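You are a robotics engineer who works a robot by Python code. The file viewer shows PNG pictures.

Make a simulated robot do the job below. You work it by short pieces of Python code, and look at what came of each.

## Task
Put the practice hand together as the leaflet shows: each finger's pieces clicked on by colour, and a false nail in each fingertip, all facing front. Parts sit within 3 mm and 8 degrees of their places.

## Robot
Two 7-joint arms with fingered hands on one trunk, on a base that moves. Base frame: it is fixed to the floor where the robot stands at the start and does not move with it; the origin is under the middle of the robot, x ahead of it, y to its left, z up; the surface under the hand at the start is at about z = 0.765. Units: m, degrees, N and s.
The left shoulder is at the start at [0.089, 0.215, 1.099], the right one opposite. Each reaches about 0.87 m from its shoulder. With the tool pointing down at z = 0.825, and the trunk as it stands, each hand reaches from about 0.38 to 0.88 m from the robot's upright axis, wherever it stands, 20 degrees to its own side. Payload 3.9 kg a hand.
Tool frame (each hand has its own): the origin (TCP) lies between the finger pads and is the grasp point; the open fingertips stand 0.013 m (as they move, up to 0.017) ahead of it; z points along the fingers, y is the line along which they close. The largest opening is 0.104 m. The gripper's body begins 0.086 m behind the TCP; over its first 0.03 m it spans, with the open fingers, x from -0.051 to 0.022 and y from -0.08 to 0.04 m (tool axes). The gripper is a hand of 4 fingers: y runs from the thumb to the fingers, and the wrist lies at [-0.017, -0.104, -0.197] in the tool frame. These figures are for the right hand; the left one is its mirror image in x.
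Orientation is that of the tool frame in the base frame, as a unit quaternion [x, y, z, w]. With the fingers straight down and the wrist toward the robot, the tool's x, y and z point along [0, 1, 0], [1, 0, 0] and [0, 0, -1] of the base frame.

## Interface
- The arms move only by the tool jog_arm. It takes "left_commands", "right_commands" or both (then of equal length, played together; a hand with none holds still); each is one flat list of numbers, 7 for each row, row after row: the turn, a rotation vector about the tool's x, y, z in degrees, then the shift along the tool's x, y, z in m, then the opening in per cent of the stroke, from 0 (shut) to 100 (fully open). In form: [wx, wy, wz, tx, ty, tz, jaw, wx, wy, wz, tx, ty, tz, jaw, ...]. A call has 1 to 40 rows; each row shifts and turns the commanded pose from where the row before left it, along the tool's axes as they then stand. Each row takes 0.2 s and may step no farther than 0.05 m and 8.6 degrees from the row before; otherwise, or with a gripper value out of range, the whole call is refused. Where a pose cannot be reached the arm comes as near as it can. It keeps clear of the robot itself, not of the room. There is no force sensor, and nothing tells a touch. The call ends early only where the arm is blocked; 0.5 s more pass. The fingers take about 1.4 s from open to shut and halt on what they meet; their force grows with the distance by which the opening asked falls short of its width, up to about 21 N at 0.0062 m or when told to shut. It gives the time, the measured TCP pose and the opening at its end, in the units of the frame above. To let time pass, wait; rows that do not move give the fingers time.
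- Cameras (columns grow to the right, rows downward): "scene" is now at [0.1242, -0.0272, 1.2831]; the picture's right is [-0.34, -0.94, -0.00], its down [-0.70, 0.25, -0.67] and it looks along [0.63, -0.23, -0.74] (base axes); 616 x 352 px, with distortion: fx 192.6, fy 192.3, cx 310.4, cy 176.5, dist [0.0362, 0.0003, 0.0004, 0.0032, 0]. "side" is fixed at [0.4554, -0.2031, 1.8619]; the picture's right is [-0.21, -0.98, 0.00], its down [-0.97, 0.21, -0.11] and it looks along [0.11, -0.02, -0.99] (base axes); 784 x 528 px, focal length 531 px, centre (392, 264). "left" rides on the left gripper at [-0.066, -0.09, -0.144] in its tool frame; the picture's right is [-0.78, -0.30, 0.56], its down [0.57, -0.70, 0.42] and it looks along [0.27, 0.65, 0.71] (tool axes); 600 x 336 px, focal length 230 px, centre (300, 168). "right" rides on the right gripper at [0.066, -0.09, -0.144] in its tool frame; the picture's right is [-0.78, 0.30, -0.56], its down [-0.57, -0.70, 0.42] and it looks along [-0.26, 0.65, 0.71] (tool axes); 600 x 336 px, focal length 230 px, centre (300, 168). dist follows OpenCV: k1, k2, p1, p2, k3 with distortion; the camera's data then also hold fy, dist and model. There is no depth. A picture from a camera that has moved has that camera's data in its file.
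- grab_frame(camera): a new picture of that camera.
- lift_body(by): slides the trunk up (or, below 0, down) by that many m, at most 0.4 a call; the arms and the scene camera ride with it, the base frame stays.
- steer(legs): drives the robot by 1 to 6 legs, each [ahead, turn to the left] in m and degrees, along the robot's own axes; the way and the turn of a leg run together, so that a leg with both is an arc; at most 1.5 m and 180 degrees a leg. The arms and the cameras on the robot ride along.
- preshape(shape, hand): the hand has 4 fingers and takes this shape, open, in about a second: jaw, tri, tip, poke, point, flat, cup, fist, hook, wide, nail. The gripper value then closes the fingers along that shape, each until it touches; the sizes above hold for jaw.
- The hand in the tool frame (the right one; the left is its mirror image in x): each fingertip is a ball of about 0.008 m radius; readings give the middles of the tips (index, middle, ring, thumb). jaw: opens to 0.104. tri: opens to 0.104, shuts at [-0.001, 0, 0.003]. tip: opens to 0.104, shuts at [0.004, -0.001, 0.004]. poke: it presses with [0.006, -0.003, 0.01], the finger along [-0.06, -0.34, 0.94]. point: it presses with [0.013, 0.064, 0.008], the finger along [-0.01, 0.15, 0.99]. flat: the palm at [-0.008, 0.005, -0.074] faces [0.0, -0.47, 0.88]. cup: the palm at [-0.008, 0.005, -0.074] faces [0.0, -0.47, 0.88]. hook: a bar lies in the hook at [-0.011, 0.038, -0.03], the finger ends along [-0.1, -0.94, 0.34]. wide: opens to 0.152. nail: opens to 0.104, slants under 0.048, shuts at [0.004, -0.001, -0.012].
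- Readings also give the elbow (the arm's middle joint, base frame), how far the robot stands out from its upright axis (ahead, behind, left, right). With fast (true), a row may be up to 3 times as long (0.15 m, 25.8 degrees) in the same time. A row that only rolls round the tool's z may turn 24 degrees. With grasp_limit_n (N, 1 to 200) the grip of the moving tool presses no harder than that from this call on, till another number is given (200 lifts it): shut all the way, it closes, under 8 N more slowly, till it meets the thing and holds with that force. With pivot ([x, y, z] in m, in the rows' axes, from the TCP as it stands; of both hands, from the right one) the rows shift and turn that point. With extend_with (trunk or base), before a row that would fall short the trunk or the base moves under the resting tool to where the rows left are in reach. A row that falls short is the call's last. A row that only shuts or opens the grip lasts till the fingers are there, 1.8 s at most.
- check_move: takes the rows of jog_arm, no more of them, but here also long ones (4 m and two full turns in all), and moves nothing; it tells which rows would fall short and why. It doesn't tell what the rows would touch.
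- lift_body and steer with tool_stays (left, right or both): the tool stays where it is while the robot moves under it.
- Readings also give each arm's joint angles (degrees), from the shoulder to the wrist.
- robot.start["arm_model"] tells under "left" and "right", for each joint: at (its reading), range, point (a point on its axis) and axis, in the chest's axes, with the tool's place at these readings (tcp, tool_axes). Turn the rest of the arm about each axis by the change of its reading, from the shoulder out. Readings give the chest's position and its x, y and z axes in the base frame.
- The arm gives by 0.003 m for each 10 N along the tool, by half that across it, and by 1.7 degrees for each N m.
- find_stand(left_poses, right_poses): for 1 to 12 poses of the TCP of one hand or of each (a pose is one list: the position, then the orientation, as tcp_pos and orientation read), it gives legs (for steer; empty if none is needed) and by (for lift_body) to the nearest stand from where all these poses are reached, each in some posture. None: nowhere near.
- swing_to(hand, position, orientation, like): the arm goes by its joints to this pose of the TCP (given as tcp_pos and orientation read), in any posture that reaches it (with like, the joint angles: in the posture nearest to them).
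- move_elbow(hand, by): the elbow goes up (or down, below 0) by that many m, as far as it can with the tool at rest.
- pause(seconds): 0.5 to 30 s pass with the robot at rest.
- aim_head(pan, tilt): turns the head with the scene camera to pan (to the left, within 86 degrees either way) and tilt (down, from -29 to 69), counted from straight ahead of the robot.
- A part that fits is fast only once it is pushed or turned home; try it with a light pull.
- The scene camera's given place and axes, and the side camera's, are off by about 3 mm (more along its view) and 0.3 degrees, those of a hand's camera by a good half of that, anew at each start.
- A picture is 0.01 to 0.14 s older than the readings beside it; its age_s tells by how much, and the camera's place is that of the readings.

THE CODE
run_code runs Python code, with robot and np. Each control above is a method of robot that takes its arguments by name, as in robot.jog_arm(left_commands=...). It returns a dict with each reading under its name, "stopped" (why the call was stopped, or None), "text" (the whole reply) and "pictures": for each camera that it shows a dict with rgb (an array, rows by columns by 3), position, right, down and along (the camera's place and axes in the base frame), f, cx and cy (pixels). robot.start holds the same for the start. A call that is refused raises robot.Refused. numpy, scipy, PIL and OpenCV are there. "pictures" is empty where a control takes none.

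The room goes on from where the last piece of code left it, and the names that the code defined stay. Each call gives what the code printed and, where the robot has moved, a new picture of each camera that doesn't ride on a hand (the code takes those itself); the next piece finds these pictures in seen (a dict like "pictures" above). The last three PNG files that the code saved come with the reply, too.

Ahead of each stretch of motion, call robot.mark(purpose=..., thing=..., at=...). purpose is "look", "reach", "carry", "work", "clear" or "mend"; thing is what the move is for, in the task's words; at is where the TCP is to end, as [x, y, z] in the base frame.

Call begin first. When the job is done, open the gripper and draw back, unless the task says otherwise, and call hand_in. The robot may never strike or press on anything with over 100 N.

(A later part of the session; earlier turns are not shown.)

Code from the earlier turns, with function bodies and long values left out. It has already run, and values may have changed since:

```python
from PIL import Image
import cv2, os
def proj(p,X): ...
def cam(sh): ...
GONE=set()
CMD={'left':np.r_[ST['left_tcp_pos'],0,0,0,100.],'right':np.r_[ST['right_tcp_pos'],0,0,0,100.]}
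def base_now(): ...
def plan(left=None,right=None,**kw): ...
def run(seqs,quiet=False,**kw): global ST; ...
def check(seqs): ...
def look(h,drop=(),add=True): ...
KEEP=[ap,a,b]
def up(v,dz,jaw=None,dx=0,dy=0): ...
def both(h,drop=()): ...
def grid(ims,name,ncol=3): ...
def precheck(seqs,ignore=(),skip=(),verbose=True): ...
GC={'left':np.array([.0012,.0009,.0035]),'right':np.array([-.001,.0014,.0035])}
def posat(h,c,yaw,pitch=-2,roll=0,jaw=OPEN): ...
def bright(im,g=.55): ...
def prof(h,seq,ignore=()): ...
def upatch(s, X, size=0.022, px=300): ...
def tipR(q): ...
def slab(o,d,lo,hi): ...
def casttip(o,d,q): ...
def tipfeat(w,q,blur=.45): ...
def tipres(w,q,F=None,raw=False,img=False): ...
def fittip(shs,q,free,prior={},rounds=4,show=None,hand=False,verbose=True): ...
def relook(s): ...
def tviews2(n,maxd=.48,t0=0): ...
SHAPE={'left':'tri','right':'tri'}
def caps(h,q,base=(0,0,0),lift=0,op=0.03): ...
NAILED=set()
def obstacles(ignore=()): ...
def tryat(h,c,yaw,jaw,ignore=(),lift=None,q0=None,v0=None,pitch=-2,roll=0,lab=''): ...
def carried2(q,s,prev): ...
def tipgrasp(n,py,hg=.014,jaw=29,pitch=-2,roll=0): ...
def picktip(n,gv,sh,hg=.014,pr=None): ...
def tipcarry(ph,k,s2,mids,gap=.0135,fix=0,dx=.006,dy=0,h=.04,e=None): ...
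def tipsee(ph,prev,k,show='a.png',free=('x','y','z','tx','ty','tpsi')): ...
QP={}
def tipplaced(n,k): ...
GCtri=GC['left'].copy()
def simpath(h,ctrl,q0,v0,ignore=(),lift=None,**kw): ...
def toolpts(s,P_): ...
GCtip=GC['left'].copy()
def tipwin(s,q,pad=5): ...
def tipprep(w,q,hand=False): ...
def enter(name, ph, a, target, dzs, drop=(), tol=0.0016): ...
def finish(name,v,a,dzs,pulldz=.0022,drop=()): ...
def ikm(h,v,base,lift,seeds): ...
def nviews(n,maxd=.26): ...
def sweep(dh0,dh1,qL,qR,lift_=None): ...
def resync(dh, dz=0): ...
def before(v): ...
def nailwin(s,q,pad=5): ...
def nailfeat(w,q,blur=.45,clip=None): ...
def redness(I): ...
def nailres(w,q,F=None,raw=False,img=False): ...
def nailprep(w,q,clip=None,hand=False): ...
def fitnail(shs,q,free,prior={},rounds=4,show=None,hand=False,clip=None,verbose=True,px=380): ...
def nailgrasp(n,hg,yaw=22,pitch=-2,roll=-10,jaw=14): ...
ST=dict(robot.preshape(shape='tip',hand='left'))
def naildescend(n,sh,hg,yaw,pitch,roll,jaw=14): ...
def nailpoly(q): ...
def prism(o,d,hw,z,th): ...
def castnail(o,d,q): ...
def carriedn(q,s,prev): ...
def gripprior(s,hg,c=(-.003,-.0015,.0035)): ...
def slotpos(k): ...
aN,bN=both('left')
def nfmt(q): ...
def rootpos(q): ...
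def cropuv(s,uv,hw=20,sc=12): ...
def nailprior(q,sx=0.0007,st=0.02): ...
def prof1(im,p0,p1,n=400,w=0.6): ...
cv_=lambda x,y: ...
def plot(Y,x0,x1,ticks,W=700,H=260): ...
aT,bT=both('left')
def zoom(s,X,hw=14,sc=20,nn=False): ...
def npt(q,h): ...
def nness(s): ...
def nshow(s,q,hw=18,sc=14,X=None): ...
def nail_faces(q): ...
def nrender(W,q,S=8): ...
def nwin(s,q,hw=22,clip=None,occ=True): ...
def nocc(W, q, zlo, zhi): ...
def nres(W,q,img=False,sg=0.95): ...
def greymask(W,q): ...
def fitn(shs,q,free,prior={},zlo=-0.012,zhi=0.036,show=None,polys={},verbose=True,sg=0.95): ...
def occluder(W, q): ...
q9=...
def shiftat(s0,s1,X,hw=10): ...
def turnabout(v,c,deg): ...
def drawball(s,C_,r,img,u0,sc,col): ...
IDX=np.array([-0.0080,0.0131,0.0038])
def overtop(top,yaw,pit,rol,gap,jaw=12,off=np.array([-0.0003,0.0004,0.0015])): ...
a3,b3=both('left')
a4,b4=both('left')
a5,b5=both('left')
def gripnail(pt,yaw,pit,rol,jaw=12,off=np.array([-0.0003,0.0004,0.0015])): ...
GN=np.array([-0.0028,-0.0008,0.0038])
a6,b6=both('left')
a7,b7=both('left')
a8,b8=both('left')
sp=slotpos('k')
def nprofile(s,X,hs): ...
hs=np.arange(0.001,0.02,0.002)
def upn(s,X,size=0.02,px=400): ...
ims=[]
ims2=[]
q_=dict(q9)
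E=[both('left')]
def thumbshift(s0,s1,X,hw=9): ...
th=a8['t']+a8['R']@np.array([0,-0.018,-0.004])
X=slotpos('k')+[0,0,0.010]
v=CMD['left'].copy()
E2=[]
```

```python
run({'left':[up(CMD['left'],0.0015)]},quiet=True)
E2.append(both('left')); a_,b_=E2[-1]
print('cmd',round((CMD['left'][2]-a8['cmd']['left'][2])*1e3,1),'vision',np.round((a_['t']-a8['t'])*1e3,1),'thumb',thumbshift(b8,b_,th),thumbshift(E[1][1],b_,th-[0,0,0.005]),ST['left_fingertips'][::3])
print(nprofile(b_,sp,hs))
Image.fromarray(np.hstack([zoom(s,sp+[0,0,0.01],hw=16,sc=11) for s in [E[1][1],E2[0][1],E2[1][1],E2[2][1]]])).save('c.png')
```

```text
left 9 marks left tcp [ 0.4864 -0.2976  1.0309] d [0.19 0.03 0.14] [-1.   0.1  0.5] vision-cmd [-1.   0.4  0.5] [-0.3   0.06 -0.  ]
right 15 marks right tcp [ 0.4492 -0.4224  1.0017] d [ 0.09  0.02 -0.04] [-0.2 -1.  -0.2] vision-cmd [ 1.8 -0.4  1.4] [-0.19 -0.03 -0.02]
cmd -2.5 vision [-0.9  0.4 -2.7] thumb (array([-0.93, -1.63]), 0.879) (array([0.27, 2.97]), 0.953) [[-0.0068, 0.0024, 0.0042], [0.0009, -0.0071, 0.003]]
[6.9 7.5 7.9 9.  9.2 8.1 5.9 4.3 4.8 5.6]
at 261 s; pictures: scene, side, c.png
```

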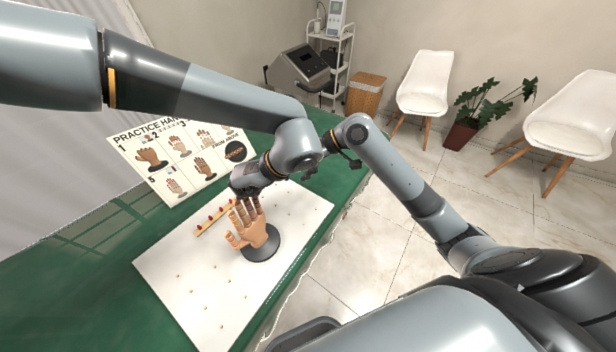

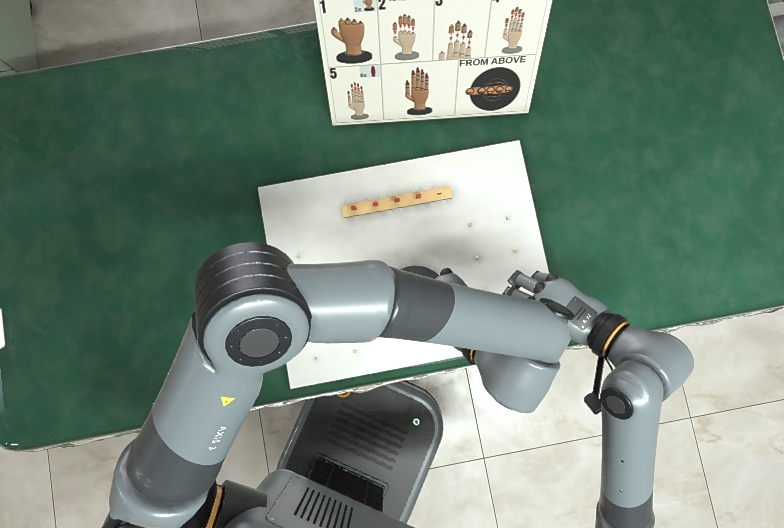

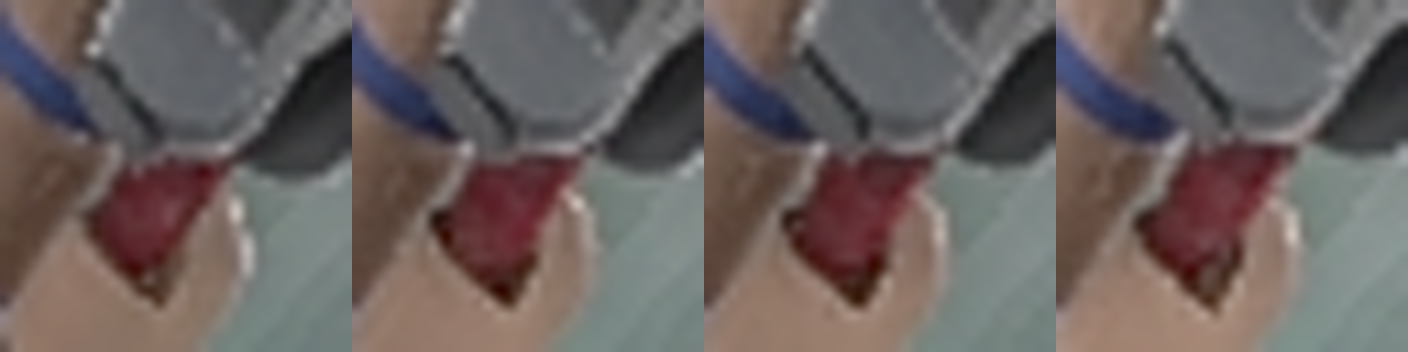

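```python
NTOP=0.0264; NSEAT=-0.0036
def totop(name,vo,k_,gap=0.003,roll=None,pre=[]):
    sp=slotpos(k_); vo=vo.copy(); vo[6]=12
    vh=overtop(sp+[0.0001,0,NTOP],vo[3],vo[4],vo[5] if roll is None else roll,gap,off=np.array([-0.0005,0.0003,0.0012]))
    dz=vh[2]-vo[2]
    m1=up(vo,dz*0.42); m2=up(vo,dz*0.95); m2[:2]+=(vh-vo)[:2]*0.15; m3=vh+(vo-vh)*np.array([.35,.35,-0.05,0,0,.3,0])
    rows=list(pre)+[vo,m1,m2,m3,vh]
    return rows,vh
def seetop(k_,show='c.png'):
    sp=slotpos(k_); a,b=both('left')
    q_=dict(q9); q_.update(x=sp[0],y=sp[1],z=sp[2]+NSEAT,tx=0,ty=0,tpsi=QP[k_]['tpsi'])
    qq=fitnail([a,b],q_,['x','y','z','tx','ty','tpsi'],prior={'x':(sp[0],0.0004),'y':(sp[1],0.0006),'tpsi':(QP[k_]['tpsi'],0.08)},rounds=4,hand=True,clip=sp[2])
    top=npt(qq,0.03); ball=a['t']+a['R']@IDX
    print('top - lip',np.round((top-sp)*1e3,1),'ball - top',np.round((ball-top)*1e3,1))
    grid([upatch(s,sp+[0,0,0.02],size=0.03,px=500) for s in [a,b]],show,2)
    return a,b,qq,top,ball
v=up(CMD['left'],-0.0028)
rows,vh=totop('k',v,'k',pre=[v])
prof('left',rows)
robot.mark(purpose='work',thing='false nail for the little finger: press home from above',at=[float(x) for x in vh[:3]])
run({'left':rows},quiet=True)
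aK_,bK_,qK,top,ball=seetop('k')
```

```text
4:r1 4:r1 5:r1 7:i3 7:i3 6:i2 | joint margin 18
left 8 marks left tcp [ 0.4729 -0.301   1.0404] d [ 0.06 -0.03  0.03] [-0.9  0.2 -0.1] vision-cmd [-0.2 -0.6  1.1] [-0.22  0.1   0.07]
right 15 marks right tcp [ 0.4491 -0.4224  1.0016] d [ 0.08  0.   -0.03] [-0.1 -1.1 -0.1] vision-cmd [ 1.7 -0.4  1.3] [-0.19 -0.01 -0.03]
nail {'x': 488.3, 'y': -300.3, 'z': 1001.0, 'tx': -0.5, 'ty': -1.0, 'tpsi': -5.2} sd {'x': 0.19, 'y': 0.22, 'z': 0.21, 'tx': 0.85, 'ty': 0.61, 'tpsi': 1.05} sg [16.3, 10.6]
top - lip [-0.4  0.2 27.4] ball - top [ 0.8 -1.1  7.9]
at 264 s; pictures: scene, side, c.png
```

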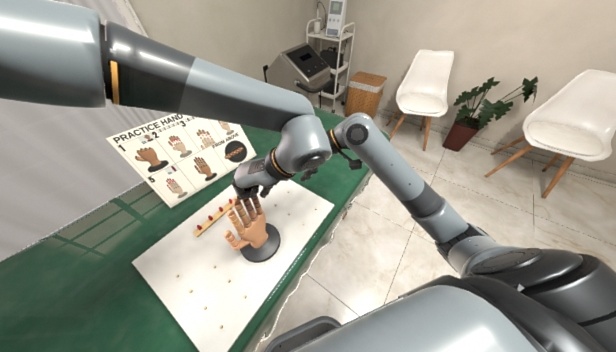

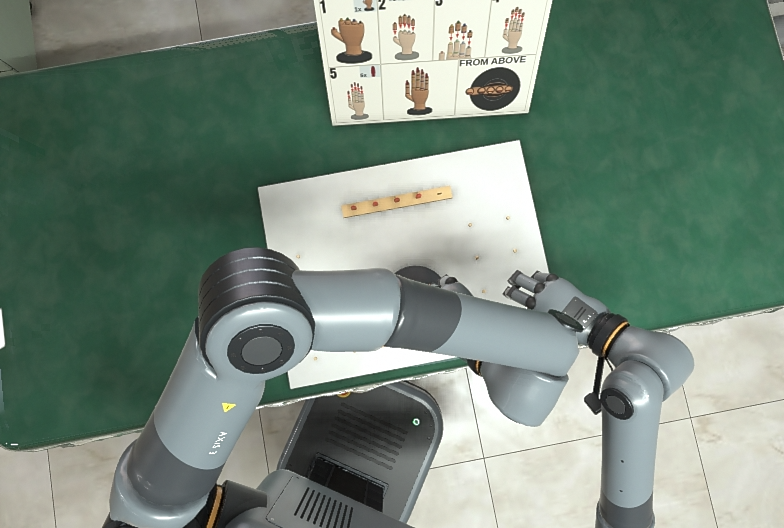

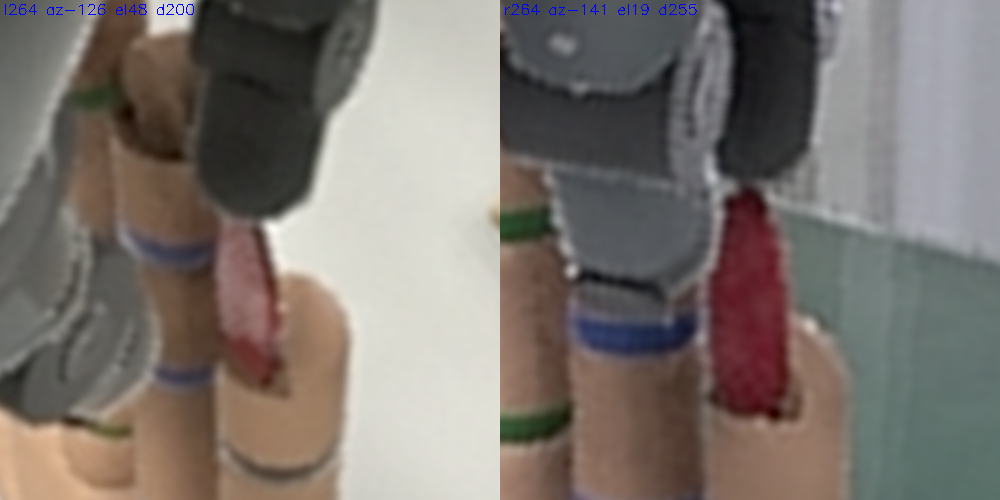

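```python
def presstop(name,ball,top,over=0.0055):
    d=top-ball; gap=-d[2]-0.0063
    v=up(CMD['left'],0,dx=d[0]-0.0005,dy=d[1]+0.0005); tot=gap+over
    robot.mark(purpose='work',thing=name+': press home from above',at=[float(v[0]),float(v[1]),float(v[2]-gap)])
    a0=look('left',add=False) if False else None
    run({'left':[up(v,-tot*f) for f in [0.08,0.4,0.72,1.0]]},quiet=True)
    a,b=both('left'); print('ball - top now',np.round((a['t']+a['R']@IDX-top)*1e3,1))
    return a,b
aK2,bK2=presstop('false nail for the little finger',ball,top)
grid([upatch(s,slotpos('k')+[0,0,0.02],size=0.03,px=500) for s in [aK2,bK2]],'c.png',2)
NAILED.add('k')
print(GC,GCtri,GCtip,SHAPE,GONE)
base,lift=base_now(); print(base,lift)
qR=np.array(ST['right_joint angles']); print(qR)
cT=np.array([QP['k']['x'],QP['k']['y'],0.9965])
for yaw in [-25,-15,-5,5,15]:
    for pit in [-2,-10]:
        try: print(yaw,pit,tryat('right',cT,yaw,30,ignore=('k',),pitch=pit,roll=0))
        except Exception as e: print(yaw,pit,'err',e)
```

```text
left 8 marks left tcp [ 0.4717 -0.2984  1.0386] d [-0.01 -0.04 -0.  ] [-0.6  0.2  0.1] vision-cmd [0.  0.3 6.4] [-0.41 -0.32  0.14]
right 15 marks right tcp [ 0.4487 -0.4217  1.0022] d [-0.02  0.02 -0.04] [-1.1 -0.4 -0. ] vision-cmd [1.3 0.3 1.9] [-0.25 -0.   -0.02]
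ball - top now [-0.3  1.5  6.2]
{'left': array([-0.0035, -0.0015,  0.0037]), 'right': array([-0.002 ,  0.0003,  0.0035])} [0.0012 0.0009 0.0035] [-0.0041 -0.0007  0.004 ] {'left': 'tip', 'right': 'tri'} {'y2', 'b1', 'y1@y', 'H_b', 'k2@k', 'r1@r', 'b2', 'g1', 'k1', 'g2@g', 'tg', 'y2@y', 'n4', 'g1@g', 'H_r', 'ty', 'tb', 'H_k', 'b2@b', 'y1', 'b1@b', 'k1@k', 'k2', 'H_y', 'g2', 'r1', 'r1old', 'tr', 'H_g', 'tk'}
(0.1112, -0.0393, np.float64(-35.549666864725346)) 0.1511
[ 13.   38.6  -6.8 124.3  81.7 -75.2 -32.6]
 r yaw -25 ik 0.0 margin 12 path 4 [  34.   26.  -52.  130.   11. -103.   60.] arm 86 j7 hand 6.7 th2
-25 -2 (array([  33.7852,   25.7107,  -52.4313,  130.1424,   11.4674, -102.6338,   60.0004]), array([  0.4932,  -0.299 ,   1.    , -25.    ,  -2.    ,   0.    ,  30.    ]))
 r yaw -25 ik 0.0 margin 14 path 3 [ 20.  15. -50. 130. -10. -97.  47.] arm 87 j7 hand 6.6 th2
-25 -10 (array([ 20.0582,  15.2929, -50.3971, 129.9434,  -9.6282, -97.3582,  46.6626]), array([  0.4927,  -0.2988,   0.9999, -25.    , -10.    ,   0.    ,  30.    ]))
 r yaw -15 ik 0.0 margin 12 path 4 [ 33.  29. -50. 132.  17. -96.  51.] arm 90 j7 hand 6.8 th2
-15 -2 (array([ 32.5129,  28.5729, -49.8864, 131.8567,  16.9547, -96.4773,  51.2966]), array([  0.4928,  -0.299 ,   1.    , -15.    ,  -2.    ,   0.    ,  30.    ]))
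 r yaw -15 ik 0.0 margin 11 path 3 [ 22.  23. -49. 133.   1. -91.  43.] arm 93 j7 hand 6.6 th2
-15 -10 (array([ 21.6816,  22.5919, -48.8316, 133.3308,   1.3109, -91.2751,  43.0693]), array([  0.4923,  -0.2988,   0.9999, -15.    , -10.    ,   0.    ,  30.    ]))
 r yaw -5 ik 0.0 margin 11 path 5 [ 31.  31. -47. 133.  24. -91.  42.] arm 95 j7 hand 6.8 th2
-5 -2 (array([ 31.476 ,  30.8908, -46.9354, 132.743 ,  23.5718, -90.9973,  41.8692]), array([ 0.4924, -0.299 ,  1.    , -5.    , -2.    ,  0.    , 30.    ]))
 r yaw -5 ik 0.0 margin 8 path 3 [ 24.  30. -47. 136.  13. -84.  39.] arm 98 j7 hand 6.6 th2
-5 -10 (array([ 23.7384,  30.0858, -47.0473, 135.5197,  12.8645, -84.1003,  38.8139]), array([  0.492 ,  -0.2989,   0.9999,  -5.    , -10.    ,   0.    ,  30.    ]))
 r yaw 5 ik 0.0 margin 11 path 7 [ 31.  33. -44. 133.  31. -87.  32.] arm 95 j7 hand 6.3 i3
5 -2 (array([ 30.8991,  32.6871, -43.832 , 132.7837,  31.2953, -86.5061,  31.8186]), array([ 0.4921, -0.299 ,  1.    ,  5.    , -2.    ,  0.    , 30.    ]))
 r yaw 5 ik 0.0 margin 8 path 5 [ 23.  32. -43. 136.  23. -79.  28.] arm 98 j7 hand 6.2 i3
5 -10 (array([ 22.8361,  31.953 , -42.7788, 135.8461,  22.8088, -79.2285,  28.3465]), array([  0.4916,  -0.2991,   0.9999,   5.    , -10.    ,   0.    ,  30.    ]))
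 r yaw 15 ik 0.0 margin 12 path 9 [ 31.  34. -41. 132.  40. -83.  21.] arm 95 j7 hand 2.5 i3
15 -2 (array([ 30.9254,  33.9821, -40.8281, 131.968 ,  39.895 , -83.248 ,  21.2755]), array([ 0.4918, -0.2992,  1.    , 15.    , -2.    ,  0.    , 30.    ]))
 r yaw 15 ik 0.0 margin 9 path 6 [ 23.  33. -39. 135.  34. -76.  17.] arm 98 j7 hand 2.4 i3
15 -10 (array([ 22.9027,  33.405 , -38.6711, 135.1014,  34.0259, -75.9286,  17.3528]), array([  0.4913,  -0.2993,   0.9999,  15.    , -10.    ,   0.    ,  30.    ]))
at 265 s; pictures: scene, side, c.png
```

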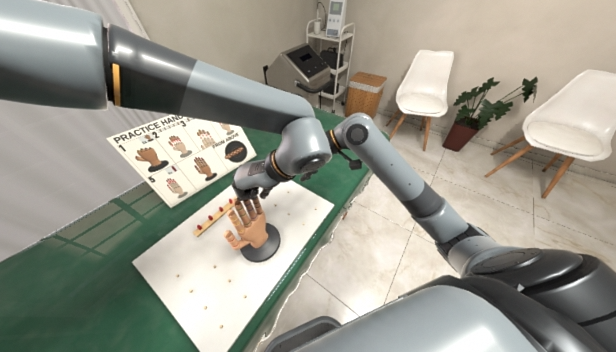

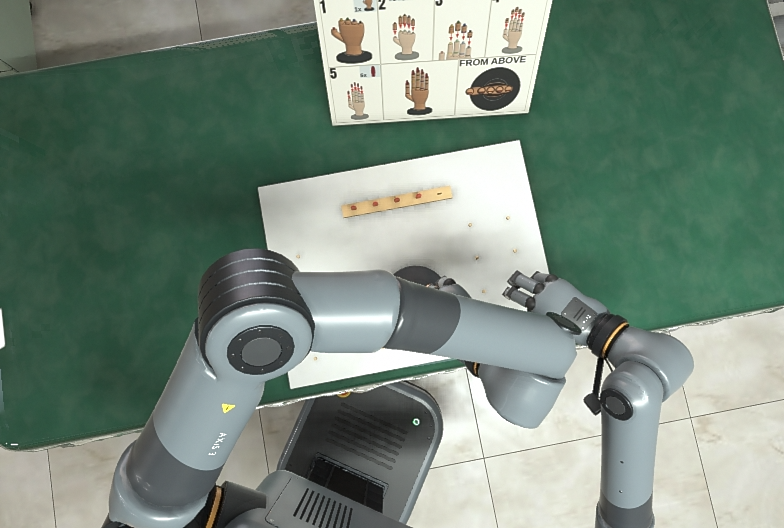

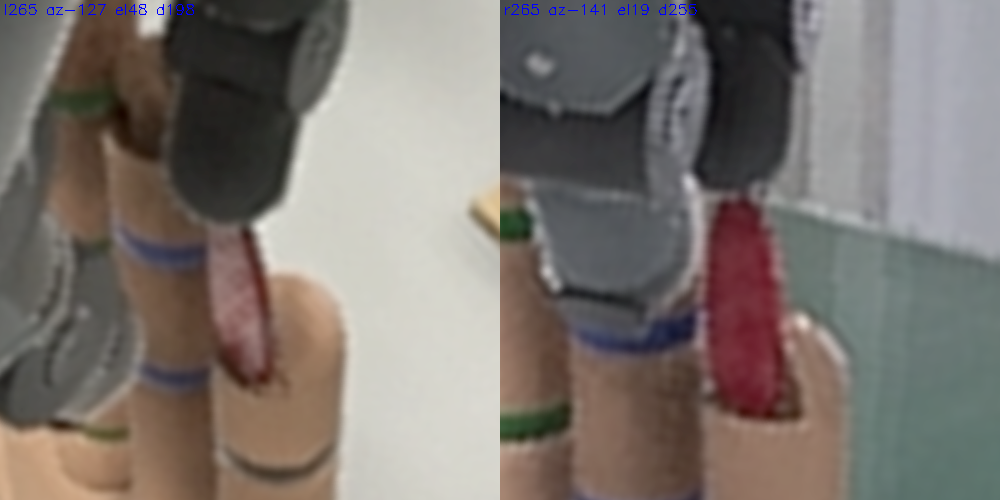

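```python
GC['right']=np.array([-0.0015,0.0007,0.0035]); GC['left']=GN.copy()
gR=posat('right',cT,-8,pitch=-3,roll=0,jaw=30); hR=up(gR,0.052)
g0=nailgrasp('n0',0.0235,yaw=34,pitch=-9,roll=-3,jaw=14); h0=up(g0,0.03)
cL=CMD['left'].copy(); cR=CMD['right'].copy()
ctrlL=[up(cL,0.02),up(cL,0.06,dx=0.01),np.array([0.56,-0.22,1.10,32,-9,-3,14]),np.array([0.68,-0.18,1.0,34,-9,-3,14]),up(h0,0.04),h0]
sqL=plan(left=ctrlL)['left']
sqR=plan(right=[np.array([0.45,-0.415,1.04,28,-16,0,30]),np.array([0.48,-0.35,1.068,5,-7,0,30]),up(hR,0.012),hR])['right']
print(len(sqL),len(sqR))
for delay in [3,4,5,6]:
    R_=[cR]*delay+list(sqR); n=max(len(sqL),len(R_)); L_=list(sqL)+[sqL[-1]]*(n-len(sqL)); R_=R_+[R_[-1]]*(n-len(R_))
    sq={'left':L_,'right':R_}; print(delay,n); precheck(sq)
prof('left',sqL); prof('right',list(sqR)+[up(gR,0.04),up(gR,0.03),up(gR,0.02),up(gR,0.01),gR],ignore=('k',))
print(check(sq))
```

```text
14 10
3 14
rows 42 clear {'left': (np.float64(-0.0089), 'i3', 0), 'right': (np.float64(0.015), 'th2', 41)} arms (np.float64(0.025), 'wrist', 35) ikerr {'left': np.float64(0.0002), 'right': np.float64(0.0002)} {'left': [97.0, 39.0, -126.0, 86.0, -108.0, 74.0, -35.0], 'right': [37.0, 29.0, -43.0, 135.0, 27.0, -99.0, 45.0]}
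4 14
rows 42 clear {'left': (np.float64(-0.0089), 'i3', 0), 'right': (np.float64(0.015), 'th2', 41)} arms (np.float64(0.03), 'wrist', 41) ikerr {'left': np.float64(0.0002), 'right': np.float64(0.0002)} {'left': [97.0, 39.0, -126.0, 86.0, -108.0, 74.0, -35.0], 'right': [37.0, 29.0, -43.0, 135.0, 27.0, -99.0, 45.0]}
5 15
rows 45 clear {'left': (np.float64(-0.0089), 'i3', 0), 'right': (np.float64(0.015), 'th2', 44)} arms (np.float64(0.03), 'wrist', 44) ikerr {'left': np.float64(0.0002), 'right': np.float64(0.0002)} {'left': [97.0, 39.0, -126.0, 86.0, -108.0, 74.0, -35.0], 'right': [37.0, 29.0, -43.0, 135.0, 27.0, -99.0, 45.0]}
6 16
rows 48 clear {'left': (np.float64(-0.0089), 'i3', 0), 'right': (np.float64(0.015), 'th2', 47)} arms (np.float64(0.03), 'wrist', 47) ikerr {'left': np.float64(0.0002), 'right': np.float64(0.0002)} {'left': [97.0, 39.0, -126.0, 86.0, -108.0, 74.0, -35.0], 'right': [37.0, 29.0, -43.0, 135.0, 27.0, -99.0, 45.0]}
-9:i3 1:i3 25:i3 36:th2 37:th2 53:th1 71:th1 89:thb 79:j7 55:wrist 33:wrist 26:wrist 23:th2 17:th2 | joint margin 15
79:i2 78:i2 73:i2 65:i2 55:i3 43:i3 33:i3 27:th2 19:th2 15:th2 10:th2 9:th2 9:th2 7:m3 7:m3 | joint margin 6
['every row is in reach']
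None
at 265 s; pictures: scene, side
```

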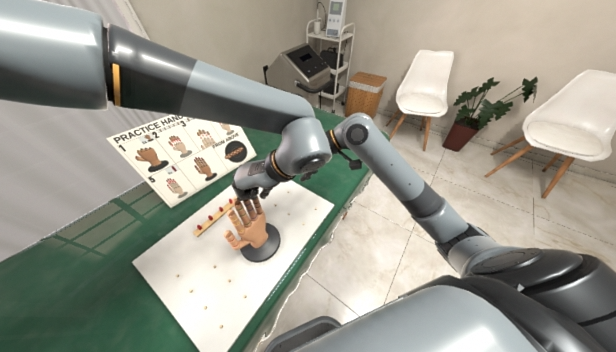

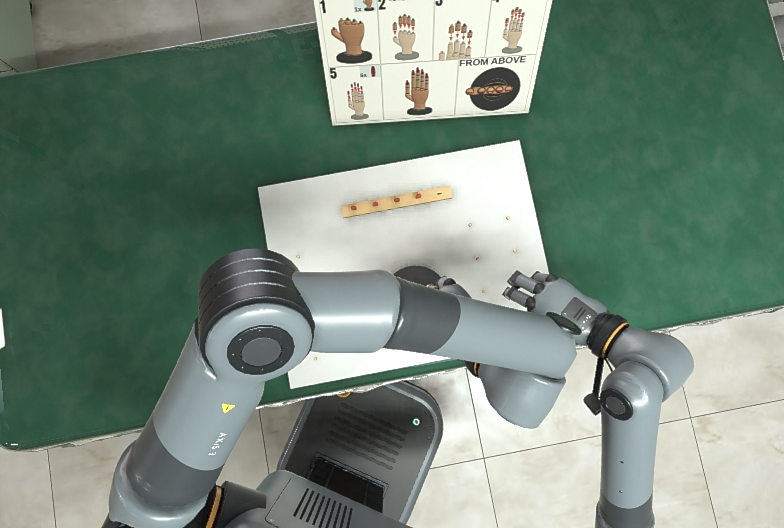

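```python
base,lift=base_now()
qL=np.array(ST['left_joint angles']); sv=set(NAILED); NAILED.update('rygbk')
for n_ in ['n0','n1','n2','n3']:
    for yaw,pit,rol in [(34,-9,-3),(30,-5,-3),(30,-2,-3),(34,-2,-3),(25,-5,-3)]:
        g_=nailgrasp(n_,0.0235,yaw=yaw,pitch=pit,roll=rol,jaw=14)
        s_=plan(left=[up(cL,0.06),np.array([0.56,-0.22,1.12,32,-9,-3,14]),np.array([g_[0],g_[1],1.05,yaw,pit,rol,14]),up(g_,0.05),g_])['left']
        print(n_,yaw,pit,end=' : '); prof('left',s_[len(s_)//2:] if False else s_,ignore=(n_,))
NAILED.clear(); NAILED.update(sv)
```

```text
n0 34 -9 : -9:i3 0:i3 10:i3 24:th2 35:th2 60:th1 84:th1 110:thb 112:j7 90:wrist 63:wrist 42:wrist 28:wrist 24:wrist 24:wrist 24:wrist | joint margin 15
n0 30 -5 : -9:i3 0:i3 10:i3 24:th2 35:th2 60:th1 85:th1 112:th1 115:i1 91:i1 78:wrist 57:wrist 40:wrist 33:wrist 30:th2 28:th2 | joint margin 15
n0 30 -2 : -9:i3 0:i3 10:i3 24:th2 35:th2 60:th1 85:th1 112:th1 113:i1 89:i1 85:i1 69:wrist 51:wrist 37:th2 30:th2 29:th2 | joint margin 15
n0 34 -2 : -9:i3 0:i3 10:i3 24:th2 35:th2 60:th1 85:th1 112:th1 114:i1 90:i1 86:i1 68:wrist 52:wrist 36:th2 29:th2 28:th2 | joint margin 15
n0 25 -5 : -9:i3 0:i3 10:i3 24:th2 35:th2 60:th1 85:th1 111:th1 115:i1 90:i1 80:wrist 58:wrist 40:wrist 32:wrist 31:th2 30:th2 | joint margin 15
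n1 34 -9 : -9:i3 1:i3 11:i3 26:th2 39:th2 65:th1 93:th1 111:j7 96:j7 68:wrist 44:wrist 27:wrist 24:wrist 24:wrist 21:r1 | joint margin 15
n1 30 -5 : -9:i3 1:i3 11:i3 26:th2 39:th2 66:th1 94:th1 118:thb 97:i1 78:wrist 53:wrist 34:wrist 31:wrist 25:r1 19:r1 | joint margin 15
n1 30 -2 : -9:i3 1:i3 11:i3 26:th2 39:th2 66:th1 94:th1 119:th1 95:i1 86:i1 63:wrist 44:wrist 37:th2 24:r1 17:r1 | joint margin 15
n1 34 -2 : -9:i3 1:i3 11:i3 26:th2 39:th2 66:th1 94:th1 119:th1 96:i1 87:i1 65:wrist 46:wrist 36:th2 24:r1 18:r1 | joint margin 15
n1 25 -5 : -9:i3 1:i3 11:i3 26:th2 39:th2 66:th1 93:th1 117:thb 96:i1 76:wrist 50:wrist 31:wrist 29:wrist 25:r1 18:r1 | joint margin 15
n2 34 -9 : -9:i3 1:i3 11:i3 26:th2 39:th2 66:th1 94:th1 115:j7 101:i1 80:wrist 55:wrist 38:wrist 27:wrist 26:wrist 21:r1 | joint margin 15
n2 30 -5 : -9:i3 1:i3 11:i3 26:th2 39:th2 66:th1 94:th1 118:th1 98:i1 87:wrist 60:wrist 41:wrist 34:wrist 25:r1 19:r1 | joint margin 15
n2 30 -2 : -9:i3 1:i3 11:i3 26:th2 39:th2 67:th1 94:th1 119:th1 96:i1 87:i1 69:wrist 50:wrist 37:th2 24:r1 17:r1 | joint margin 15
n2 34 -2 : -9:i3 1:i3 11:i3 26:th2 39:th2 67:th1 95:th1 119:th1 97:i1 88:i1 73:wrist 54:wrist 36:th2 24:r1 18:r1 | joint margin 15
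n2 25 -5 : -9:i3 1:i3 11:i3 26:th2 39:th2 66:th1 94:th1 117:th1 97:i1 82:wrist 56:wrist 36:wrist 30:wrist 25:r1 18:r1 | joint margin 15
n3 34 -9 : -9:i3 0:i3 10:i3 24:th2 36:th2 61:th1 86:th1 111:th1 119:i2 97:i1 93:i1 71:wrist 55:wrist 39:i3 27:r1 21:r1 | joint margin 15
n3 30 -5 : -9:i3 0:i3 10:i3 24:th2 36:th2 62:th1 86:th1 111:th1 116:i1 94:i1 90:i1 74:wrist 57:wrist 39:i3 25:r1 19:r1 | joint margin 15
n3 30 -2 : -9:i3 0:i3 10:i3 24:th2 36:th2 62:th1 87:th1 112:th1 115:i1 92:i1 88:i1 81:wrist 60:i3 39:i3 24:r1 17:r1 | joint margin 15
n3 34 -2 : -9:i3 0:i3 10:i3 24:th2 36:th2 62:th1 87:th1 112:th1 115:i1 93:i1 89:i1 87:wrist 59:i3 38:i3 24:r1 18:r1 | joint margin 15
n3 25 -5 : -9:i3 0:i3 10:i3 24:th2 36:th2 61:th1 86:th1 110:th1 116:i1 93:i1 89:i1 68:wrist 50:wrist 38:wrist 25:r1 18:r1 | joint margin 15
at 265 s; pictures: none, as the robot has not moved
```

```python
PICK=dict(yaw=33,pitch=-5,roll=-3)
g0=nailgrasp('n0',0.0235,jaw=14,**PICK); h0=up(g0,0.03)
ctrlL=[up(cL,0.02),up(cL,0.06,dx=0.01),np.array([0.56,-0.22,1.10,32,-7,-3,14]),np.array([0.685,-0.18,1.0,33,-5,-3,14]),up(h0,0.04),h0]
sqL=plan(left=ctrlL)['left']
delay=4
R_=[cR]*delay+list(sqR); n=max(len(sqL),len(R_)); L_=list(sqL)+[sqL[-1]]*(n-len(sqL)); R_=R_+[R_[-1]]*(n-len(R_))
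sq={'left':L_,'right':R_}
r_=precheck(sq)
ext=[up(gR,0.04),up(gR,0.03),up(gR,0.02),up(gR,0.01),gR,turnabout(gR,cT[:2],9)]
r2_=precheck({'left':L_+[L_[-1]]*len(ext),'right':R_+ext})
if r_[1][0]>0.028 and r2_[1][0]>0.02:
    robot.mark(purpose='mend',thing='little fingertip: right hand comes to turn it back, left goes to the next nail',at=[float(x) for x in hR[:3]])
    run(sq)
    aH,bH=both('left'); KEEP.append(aH); KEEP.append(bH)
    Image.fromarray(cv2.resize(np.array(bright(np.array(bH['p']['rgb']),0.7)),(1200,672),interpolation=cv2.INTER_CUBIC)).save('b.png')
    grid([upatch(bH,slotpos('k')+[0.002,0,0.006],size=0.025,px=500),upatch(bH,slotpos('b')+[0.002,0.012,0.0],size=0.035,px=500)],'c.png',2)
```

```text
rows 42 clear {'left': (np.float64(-0.0089), 'i3', 0), 'right': (np.float64(0.015), 'th2', 41)} arms (np.float64(0.04), 'wrist', 41) ikerr {'left': np.float64(0.0002), 'right': np.float64(0.0002)} {'left': [97.0, 42.0, -125.0, 87.0, -108.0, 71.0, -38.0], 'right': [37.0, 29.0, -43.0, 135.0, 27.0, -99.0, 45.0]}
rows 60 clear {'left': (np.float64(-0.0089), 'i3', 0), 'right': (np.float64(0.007), 'm3', 56)} arms (np.float64(0.026), 'wrist', 59) ikerr {'left': np.float64(0.0002), 'right': np.float64(0.0002)} {'left': [97.0, 42.0, -125.0, 87.0, -108.0, 71.0, -38.0], 'right': [31.0, 33.0, -46.0, 134.0, 28.0, -87.0, 37.0]}
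t 268.1 chest [0.1119, -0.0388, 1.226]
left cmd [0.699, -0.1776, 0.8441, 33.0, -5.0, -3.0, 14.0] meas-cmd mm [ 0.1 -0.1  1.5] deg [-0.15 -0.08 -0.07] w 0.0139 q [97.3, 42.2, -125.1, 87.7, -108.1, 70.7, -37.7]
   tips [[-0.008, 0.0143, 0.0032], [0.0105, -0.003, -0.0457], [0.0298, -0.0074, -0.0542], [-0.0003, -0.0155, 0.0031]]
right cmd [0.492, -0.2994, 1.052, -8.0, -3.0, 0.0, 30.0] meas-cmd mm [1.1 0.1 2.3] deg [-0.37 -0.14  0.13] w 0.0317 q [37.9, 29.5, -43.7, 135.0, 27.1, -99.0, 46.1]
   tips [[0.0087, 0.0237, 0.003], [-0.011, 0.0248, 0.004], [-0.0303, -0.0067, -0.0538], [-0.0002, -0.0237, 0.003]]
left 5 marks left tcp [ 0.6982 -0.178   0.8455] d [ 0.04 -0.02  0.01] [-0.3 -0.3  0.8] vision-cmd [-0.9 -0.5  1.4] [-0.22  0.03 -0.16]
right 11 marks right tcp [ 0.4932 -0.3005  1.0539] d [ 0.   -0.06 -0.03] [-1.   0.5 -0.7] vision-cmd [ 1.2 -1.1  1.9] [-0.36 -0.05  0.09]
at 268 s; pictures: scene, side, b.png, c.png
```

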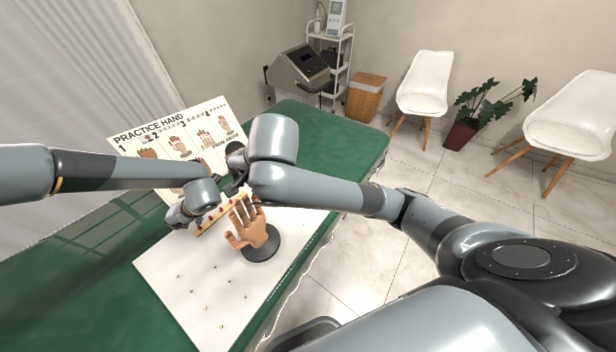

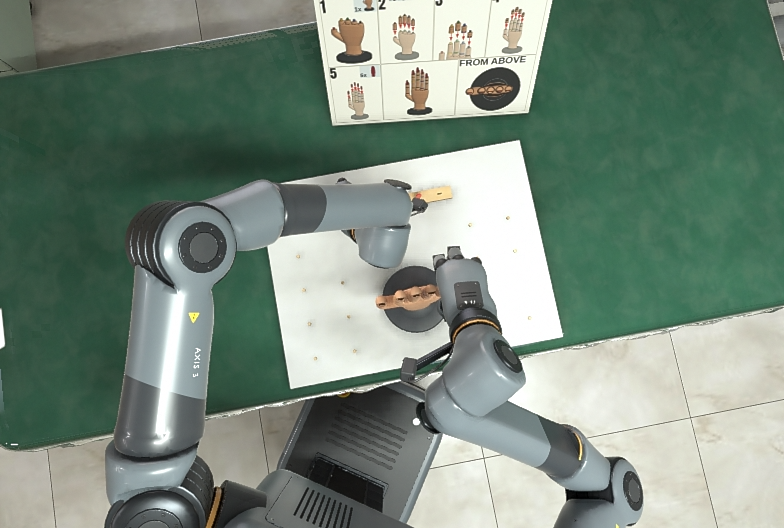

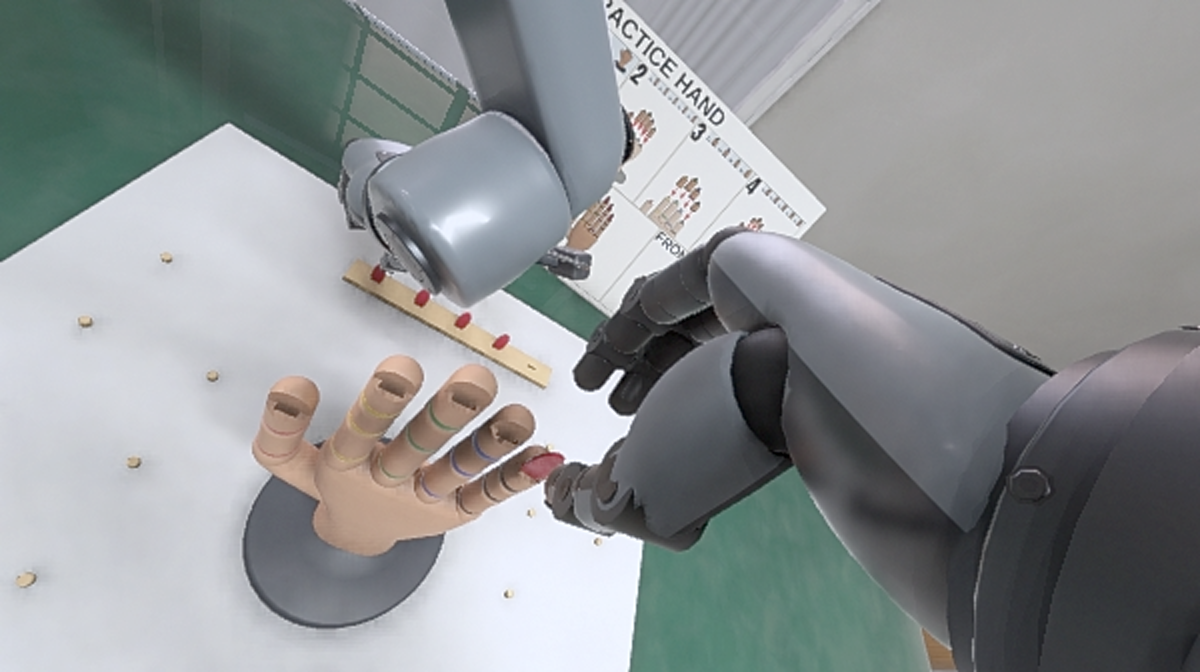

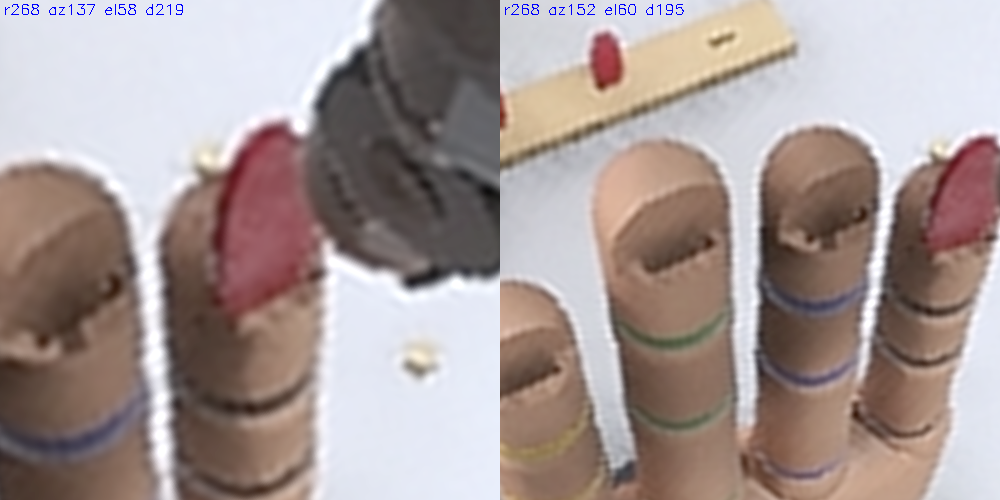

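```python
for k_ in 'rygb':
    qq=fittip([bH,bN],dict(QP[k_]),['x','y','z','tpsi'],rounds=4,hand=True,show='c.png' if k_=='r' else None)
    print(k_,np.round([(qq[c]-QP[k_][c])*1e3 for c in 'xyz'],1),round(np.degrees(qq['tpsi']),1))
    if k_=='r': qr_=qq
sp=slotpos('k')
qq=fitnail([bH],dict(qK),['x','y','tx','ty','tpsi'],prior={'x':(sp[0],0.0004),'y':(sp[1],0.0005),'tx':(0,0.05),'ty':(0,0.05)},rounds=4,hand=True,clip=sp[2],show='d.png')
qq=fittip([bH],dict(QP['k']),['x','y','tpsi'],prior={k:(QP['k'][k],0.0004) for k in 'xy'},rounds=4,hand=True)
```

```text
tip {'x': 495.2, 'y': -197.5, 'z': 937.5, 'tx': 0.0, 'ty': 0.0, 'tpsi': -0.3, 'r': 10.1, 'H': 33.9, 'hd': 0.0, 'dl': 15.0, 'u0': 3.2, 'ts': 2.9, 'ws': 10.0, 'hr': 3.7} sd {'x': 0.04, 'y': 0.04, 'z': 0.05, 'tpsi': 0.47} sg [np.float64(8.3), np.float64(9.4)]
r [ 0.  -0.2  0.5] -0.3
tip {'x': 494.3, 'y': -229.5, 'z': 1000.3, 'tx': 0.0, 'ty': 0.0, 'tpsi': -0.9, 'r': 9.0, 'H': 30.5, 'hd': 0.0, 'dl': 11.3, 'u0': 3.3, 'ts': 2.9, 'ws': 10.2, 'hr': 3.7} sd {'x': 0.04, 'y': 0.02, 'z': 0.05, 'tpsi': 0.43} sg [np.float64(8.5), np.float64(11.9)]
y [ 0.  -0.4  0.1] -0.9
tip {'x': 493.8, 'y': -253.4, 'z': 1016.3, 'tx': 0.0, 'ty': 0.0, 'tpsi': -0.1, 'r': 9.1, 'H': 32.8, 'hd': 0.0, 'dl': 13.4, 'u0': 3.3, 'ts': 2.9, 'ws': 10.2, 'hr': 3.7} sd {'x': 0.04, 'y': 0.02, 'z': 0.04, 'tpsi': 0.65} sg [np.float64(10.8), np.float64(6.8)]
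g [-0.1 -0.3 -0. ] -0.1
tip {'x': 493.2, 'y': -277.4, 'z': 1006.5, 'tx': 0.0, 'ty': 0.0, 'tpsi': -2.2, 'r': 8.7, 'H': 31.0, 'hd': 0.0, 'dl': 12.0, 'u0': 3.2, 'ts': 2.9, 'ws': 10.0, 'hr': 3.7} sd {'x': 0.04, 'y': 0.03, 'z': 0.05, 'tpsi': 0.94} sg [np.float64(9.0), np.float64(7.6)]
b [-0.1 -0.2  0. ] -2.2
nail {'x': 488.1, 'y': -300.3, 'z': 1001.0, 'tx': 0.3, 'ty': 0.5, 'tpsi': -7.0} sd {'x': 0.15, 'y': 0.18, 'tx': 0.5, 'ty': 0.34, 'tpsi': 1.22} sg [13.1]
tip {'x': 492.9, 'y': -301.6, 'z': 984.6, 'tx': 0.0, 'ty': 0.0, 'tpsi': -6.3, 'r': 8.6, 'H': 29.0, 'hd': 0.0, 'dl': 10.0, 'u0': 3.2, 'ts': 2.8, 'ws': 9.8, 'hr': 3.8} sd {'x': 0.05, 'y': 0.06, 'tpsi': 2.21} sg [np.float64(14.0)]
at 268 s; pictures: c.png, d.png
```

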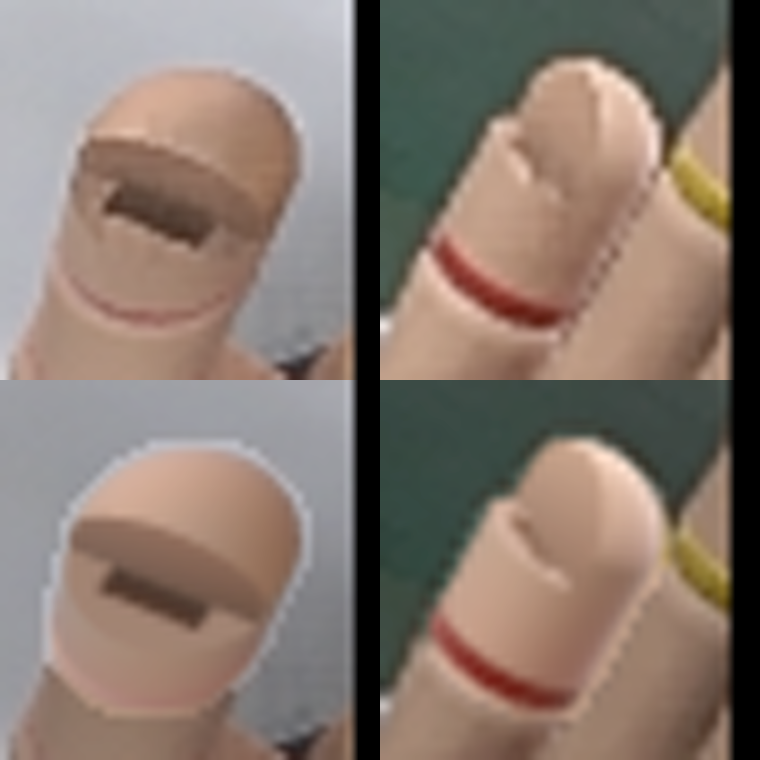

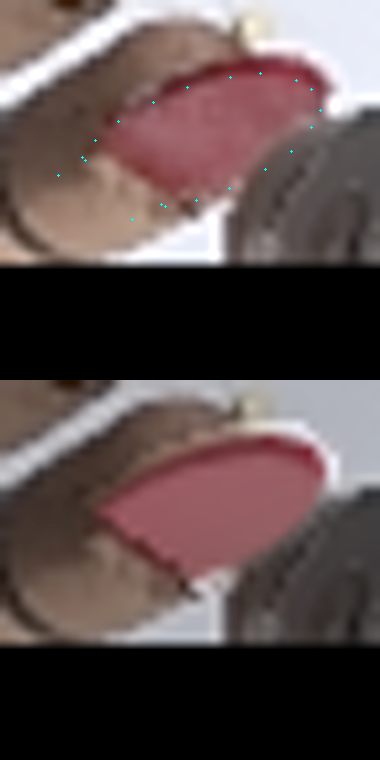

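```python
QP['r'].update(z=0.9374,y=-0.1974,tpsi=np.radians(-0.5))
for k_,dy in [('y',-0.0002),('g',-0.00015),('b',-0.0001)]: QP[k_]['y']+=dy
QP['b']['tpsi']=np.radians(-2.7); QP['g']['tpsi']=np.radians(-0.6)
cT=np.array([0.4928,-0.3012,0.9965])
off=bH['t']-CMD['right'][:3]
gR=posat('right',cT,-8,pitch=-3,roll=0,jaw=30); gR[:3]-=off
sq=plan(right=[up(gR,0.035),gR],vmax=0.05)
prof('right',sq['right'],ignore=('k',))
robot.mark(purpose='mend',thing='little fingertip: grip it to turn it back',at=[float(x) for x in gR[:3]])
run(sq)
bI=look('right',add=False)
print('tip - grip centre',np.round((cT-bI['t']-bI['R']@GC['right'])*1e3,1))
for p in ST['right_fingertips']: print(np.round((bI['t']+bI['R']@np.array(p))*1e3,1))
grid([upatch(bI,slotpos('k')+[0.002,0,0.006],size=0.035,px=600)],'c.png',1)
```

```text
12:th2 10:i3 6:m3 6:m3 | joint margin 9
t 269.2 chest [0.112, -0.0388, 1.226]
right cmd [0.4909, -0.2985, 0.9981, -8.0, -3.0, 0.0, 30.0] meas-cmd mm [ 2.2 -0.4  0.6] deg [-0.28 -0.07  0.04] w 0.0317 q [31.8, 31.7, -49.1, 133.2, 20.4, -90.9, 45.8]
   tips [[0.0087, 0.0237, 0.003], [-0.011, 0.0248, 0.004], [-0.0303, -0.0067, -0.0538], [-0.0002, -0.0237, 0.003]]
right 8 marks right tcp [ 0.4926 -0.2994  0.9988] d [0.01 0.07 0.04] [ 0.4 -0.1  0.3] vision-cmd [ 1.7 -1.   0.7] [-0.41 -0.07  0.12]
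tip - grip centre [-0.5 -0.1  1.2]
[ 517.4 -294.1  997. ]
[ 515.9 -313.8  996.2]
[ 479.  -327.8 1052.3]
[ 469.3 -296.4  994.5]
at 269 s; pictures: scene, side, c.png
```

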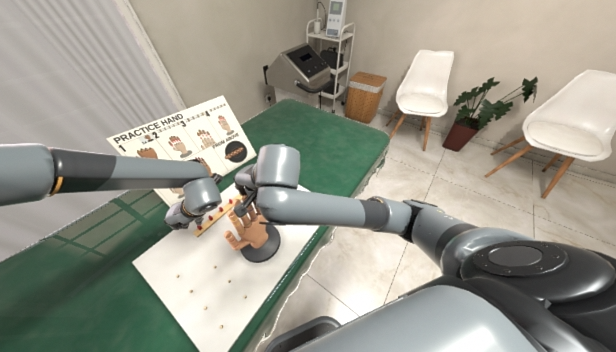

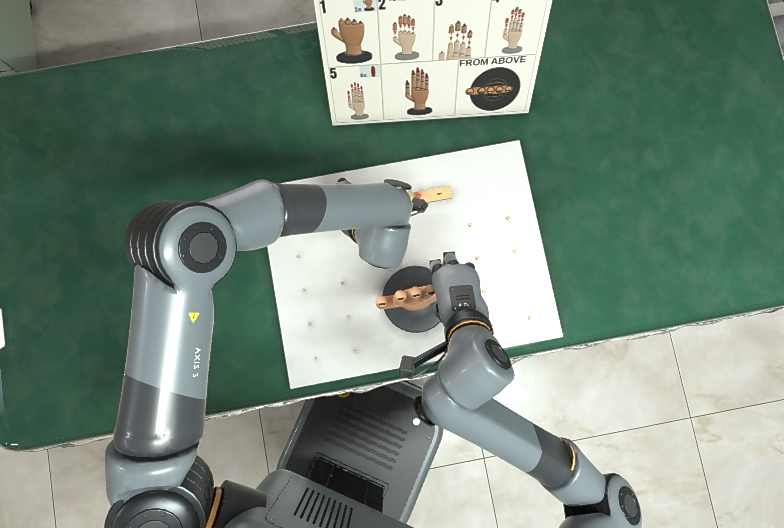

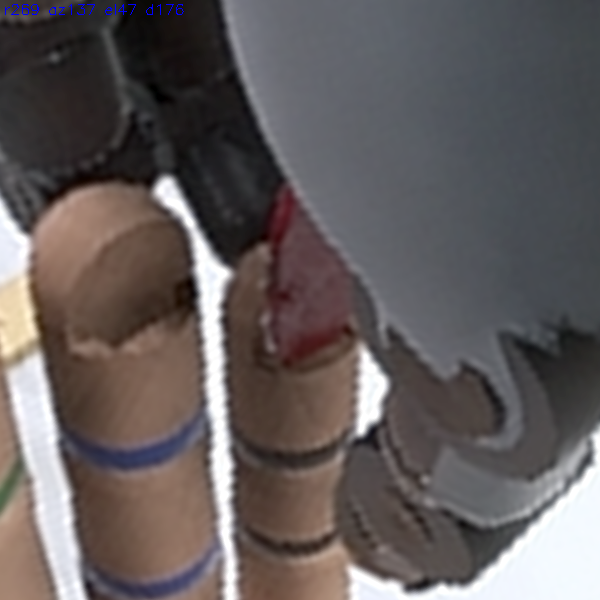

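```python
v=up(CMD['right'],0.001,dx=-0.0004)
robot.mark(purpose='mend',thing='little fingertip: turn it back to face front',at=[float(x) for x in v[:3]])
run({'right':[v,up(v,0,jaw=0)]},grasp_limit_n=200)
bJ=look('right',add=False)
v=CMD['right'].copy(); cax=cT[:2]-(bJ['t']-v[:3])[:2]
run({'right':[turnabout(v,cax,d) for d in [2.5,6,8.5]]})
bL=look('right',add=False)
grid([upatch(s,slotpos('k')+[0.002,0,0.003],size=0.025,px=500) for s in [bI,bJ,bL]],'c.png',3)
```

```text
t 270.8 chest [0.1116, -0.0387, 1.226]
right cmd [0.4905, -0.2985, 0.9991, -8.0, -3.0, 0.0, 0.0] meas-cmd mm [2.3 0.4 1.5] deg [-0.28 -0.07  0.04] w 0.0074 q [31.9, 31.6, -49.0, 133.4, 20.6, -91.2, 45.8]
   tips [[0.0079, 0.012, 0.0043], [-0.0111, 0.013, 0.0038], [-0.0295, -0.0072, -0.0558], [0.0002, -0.0115, 0.0033]]
right 11 marks right tcp [ 0.492  -0.2989  1.0007] d [-0.01  0.06 -0.15] [0.5 0.7 0.3] vision-cmd [ 1.4 -0.5  1.6] [-0.42 -0.03  0.12]
t 271.9 chest [0.1118, -0.0387, 1.226]
right cmd [0.4902, -0.2986, 0.9991, 0.5, -3.0, 0.0, 0.0] meas-cmd mm [0.5 0.1 0.8] deg [-0.42 -0.   -0.11] w 0.0071 q [31.6, 33.9, -46.6, 133.7, 27.1, -86.8, 38.0]
   tips [[0.0079, 0.012, 0.0043], [-0.0113, 0.0119, 0.0047], [-0.0301, -0.0049, -0.0637], [0.0009, -0.0118, 0.0029]]
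right 10 marks right tcp [ 0.4917 -0.2998  1.0005] d [0.03 0.07 0.  ] [ 0.4 -0.  -0.8] vision-cmd [ 1.4 -1.1  1.4] [-0.56  0.08 -0.12]
at 272 s; pictures: scene, side, c.png
```

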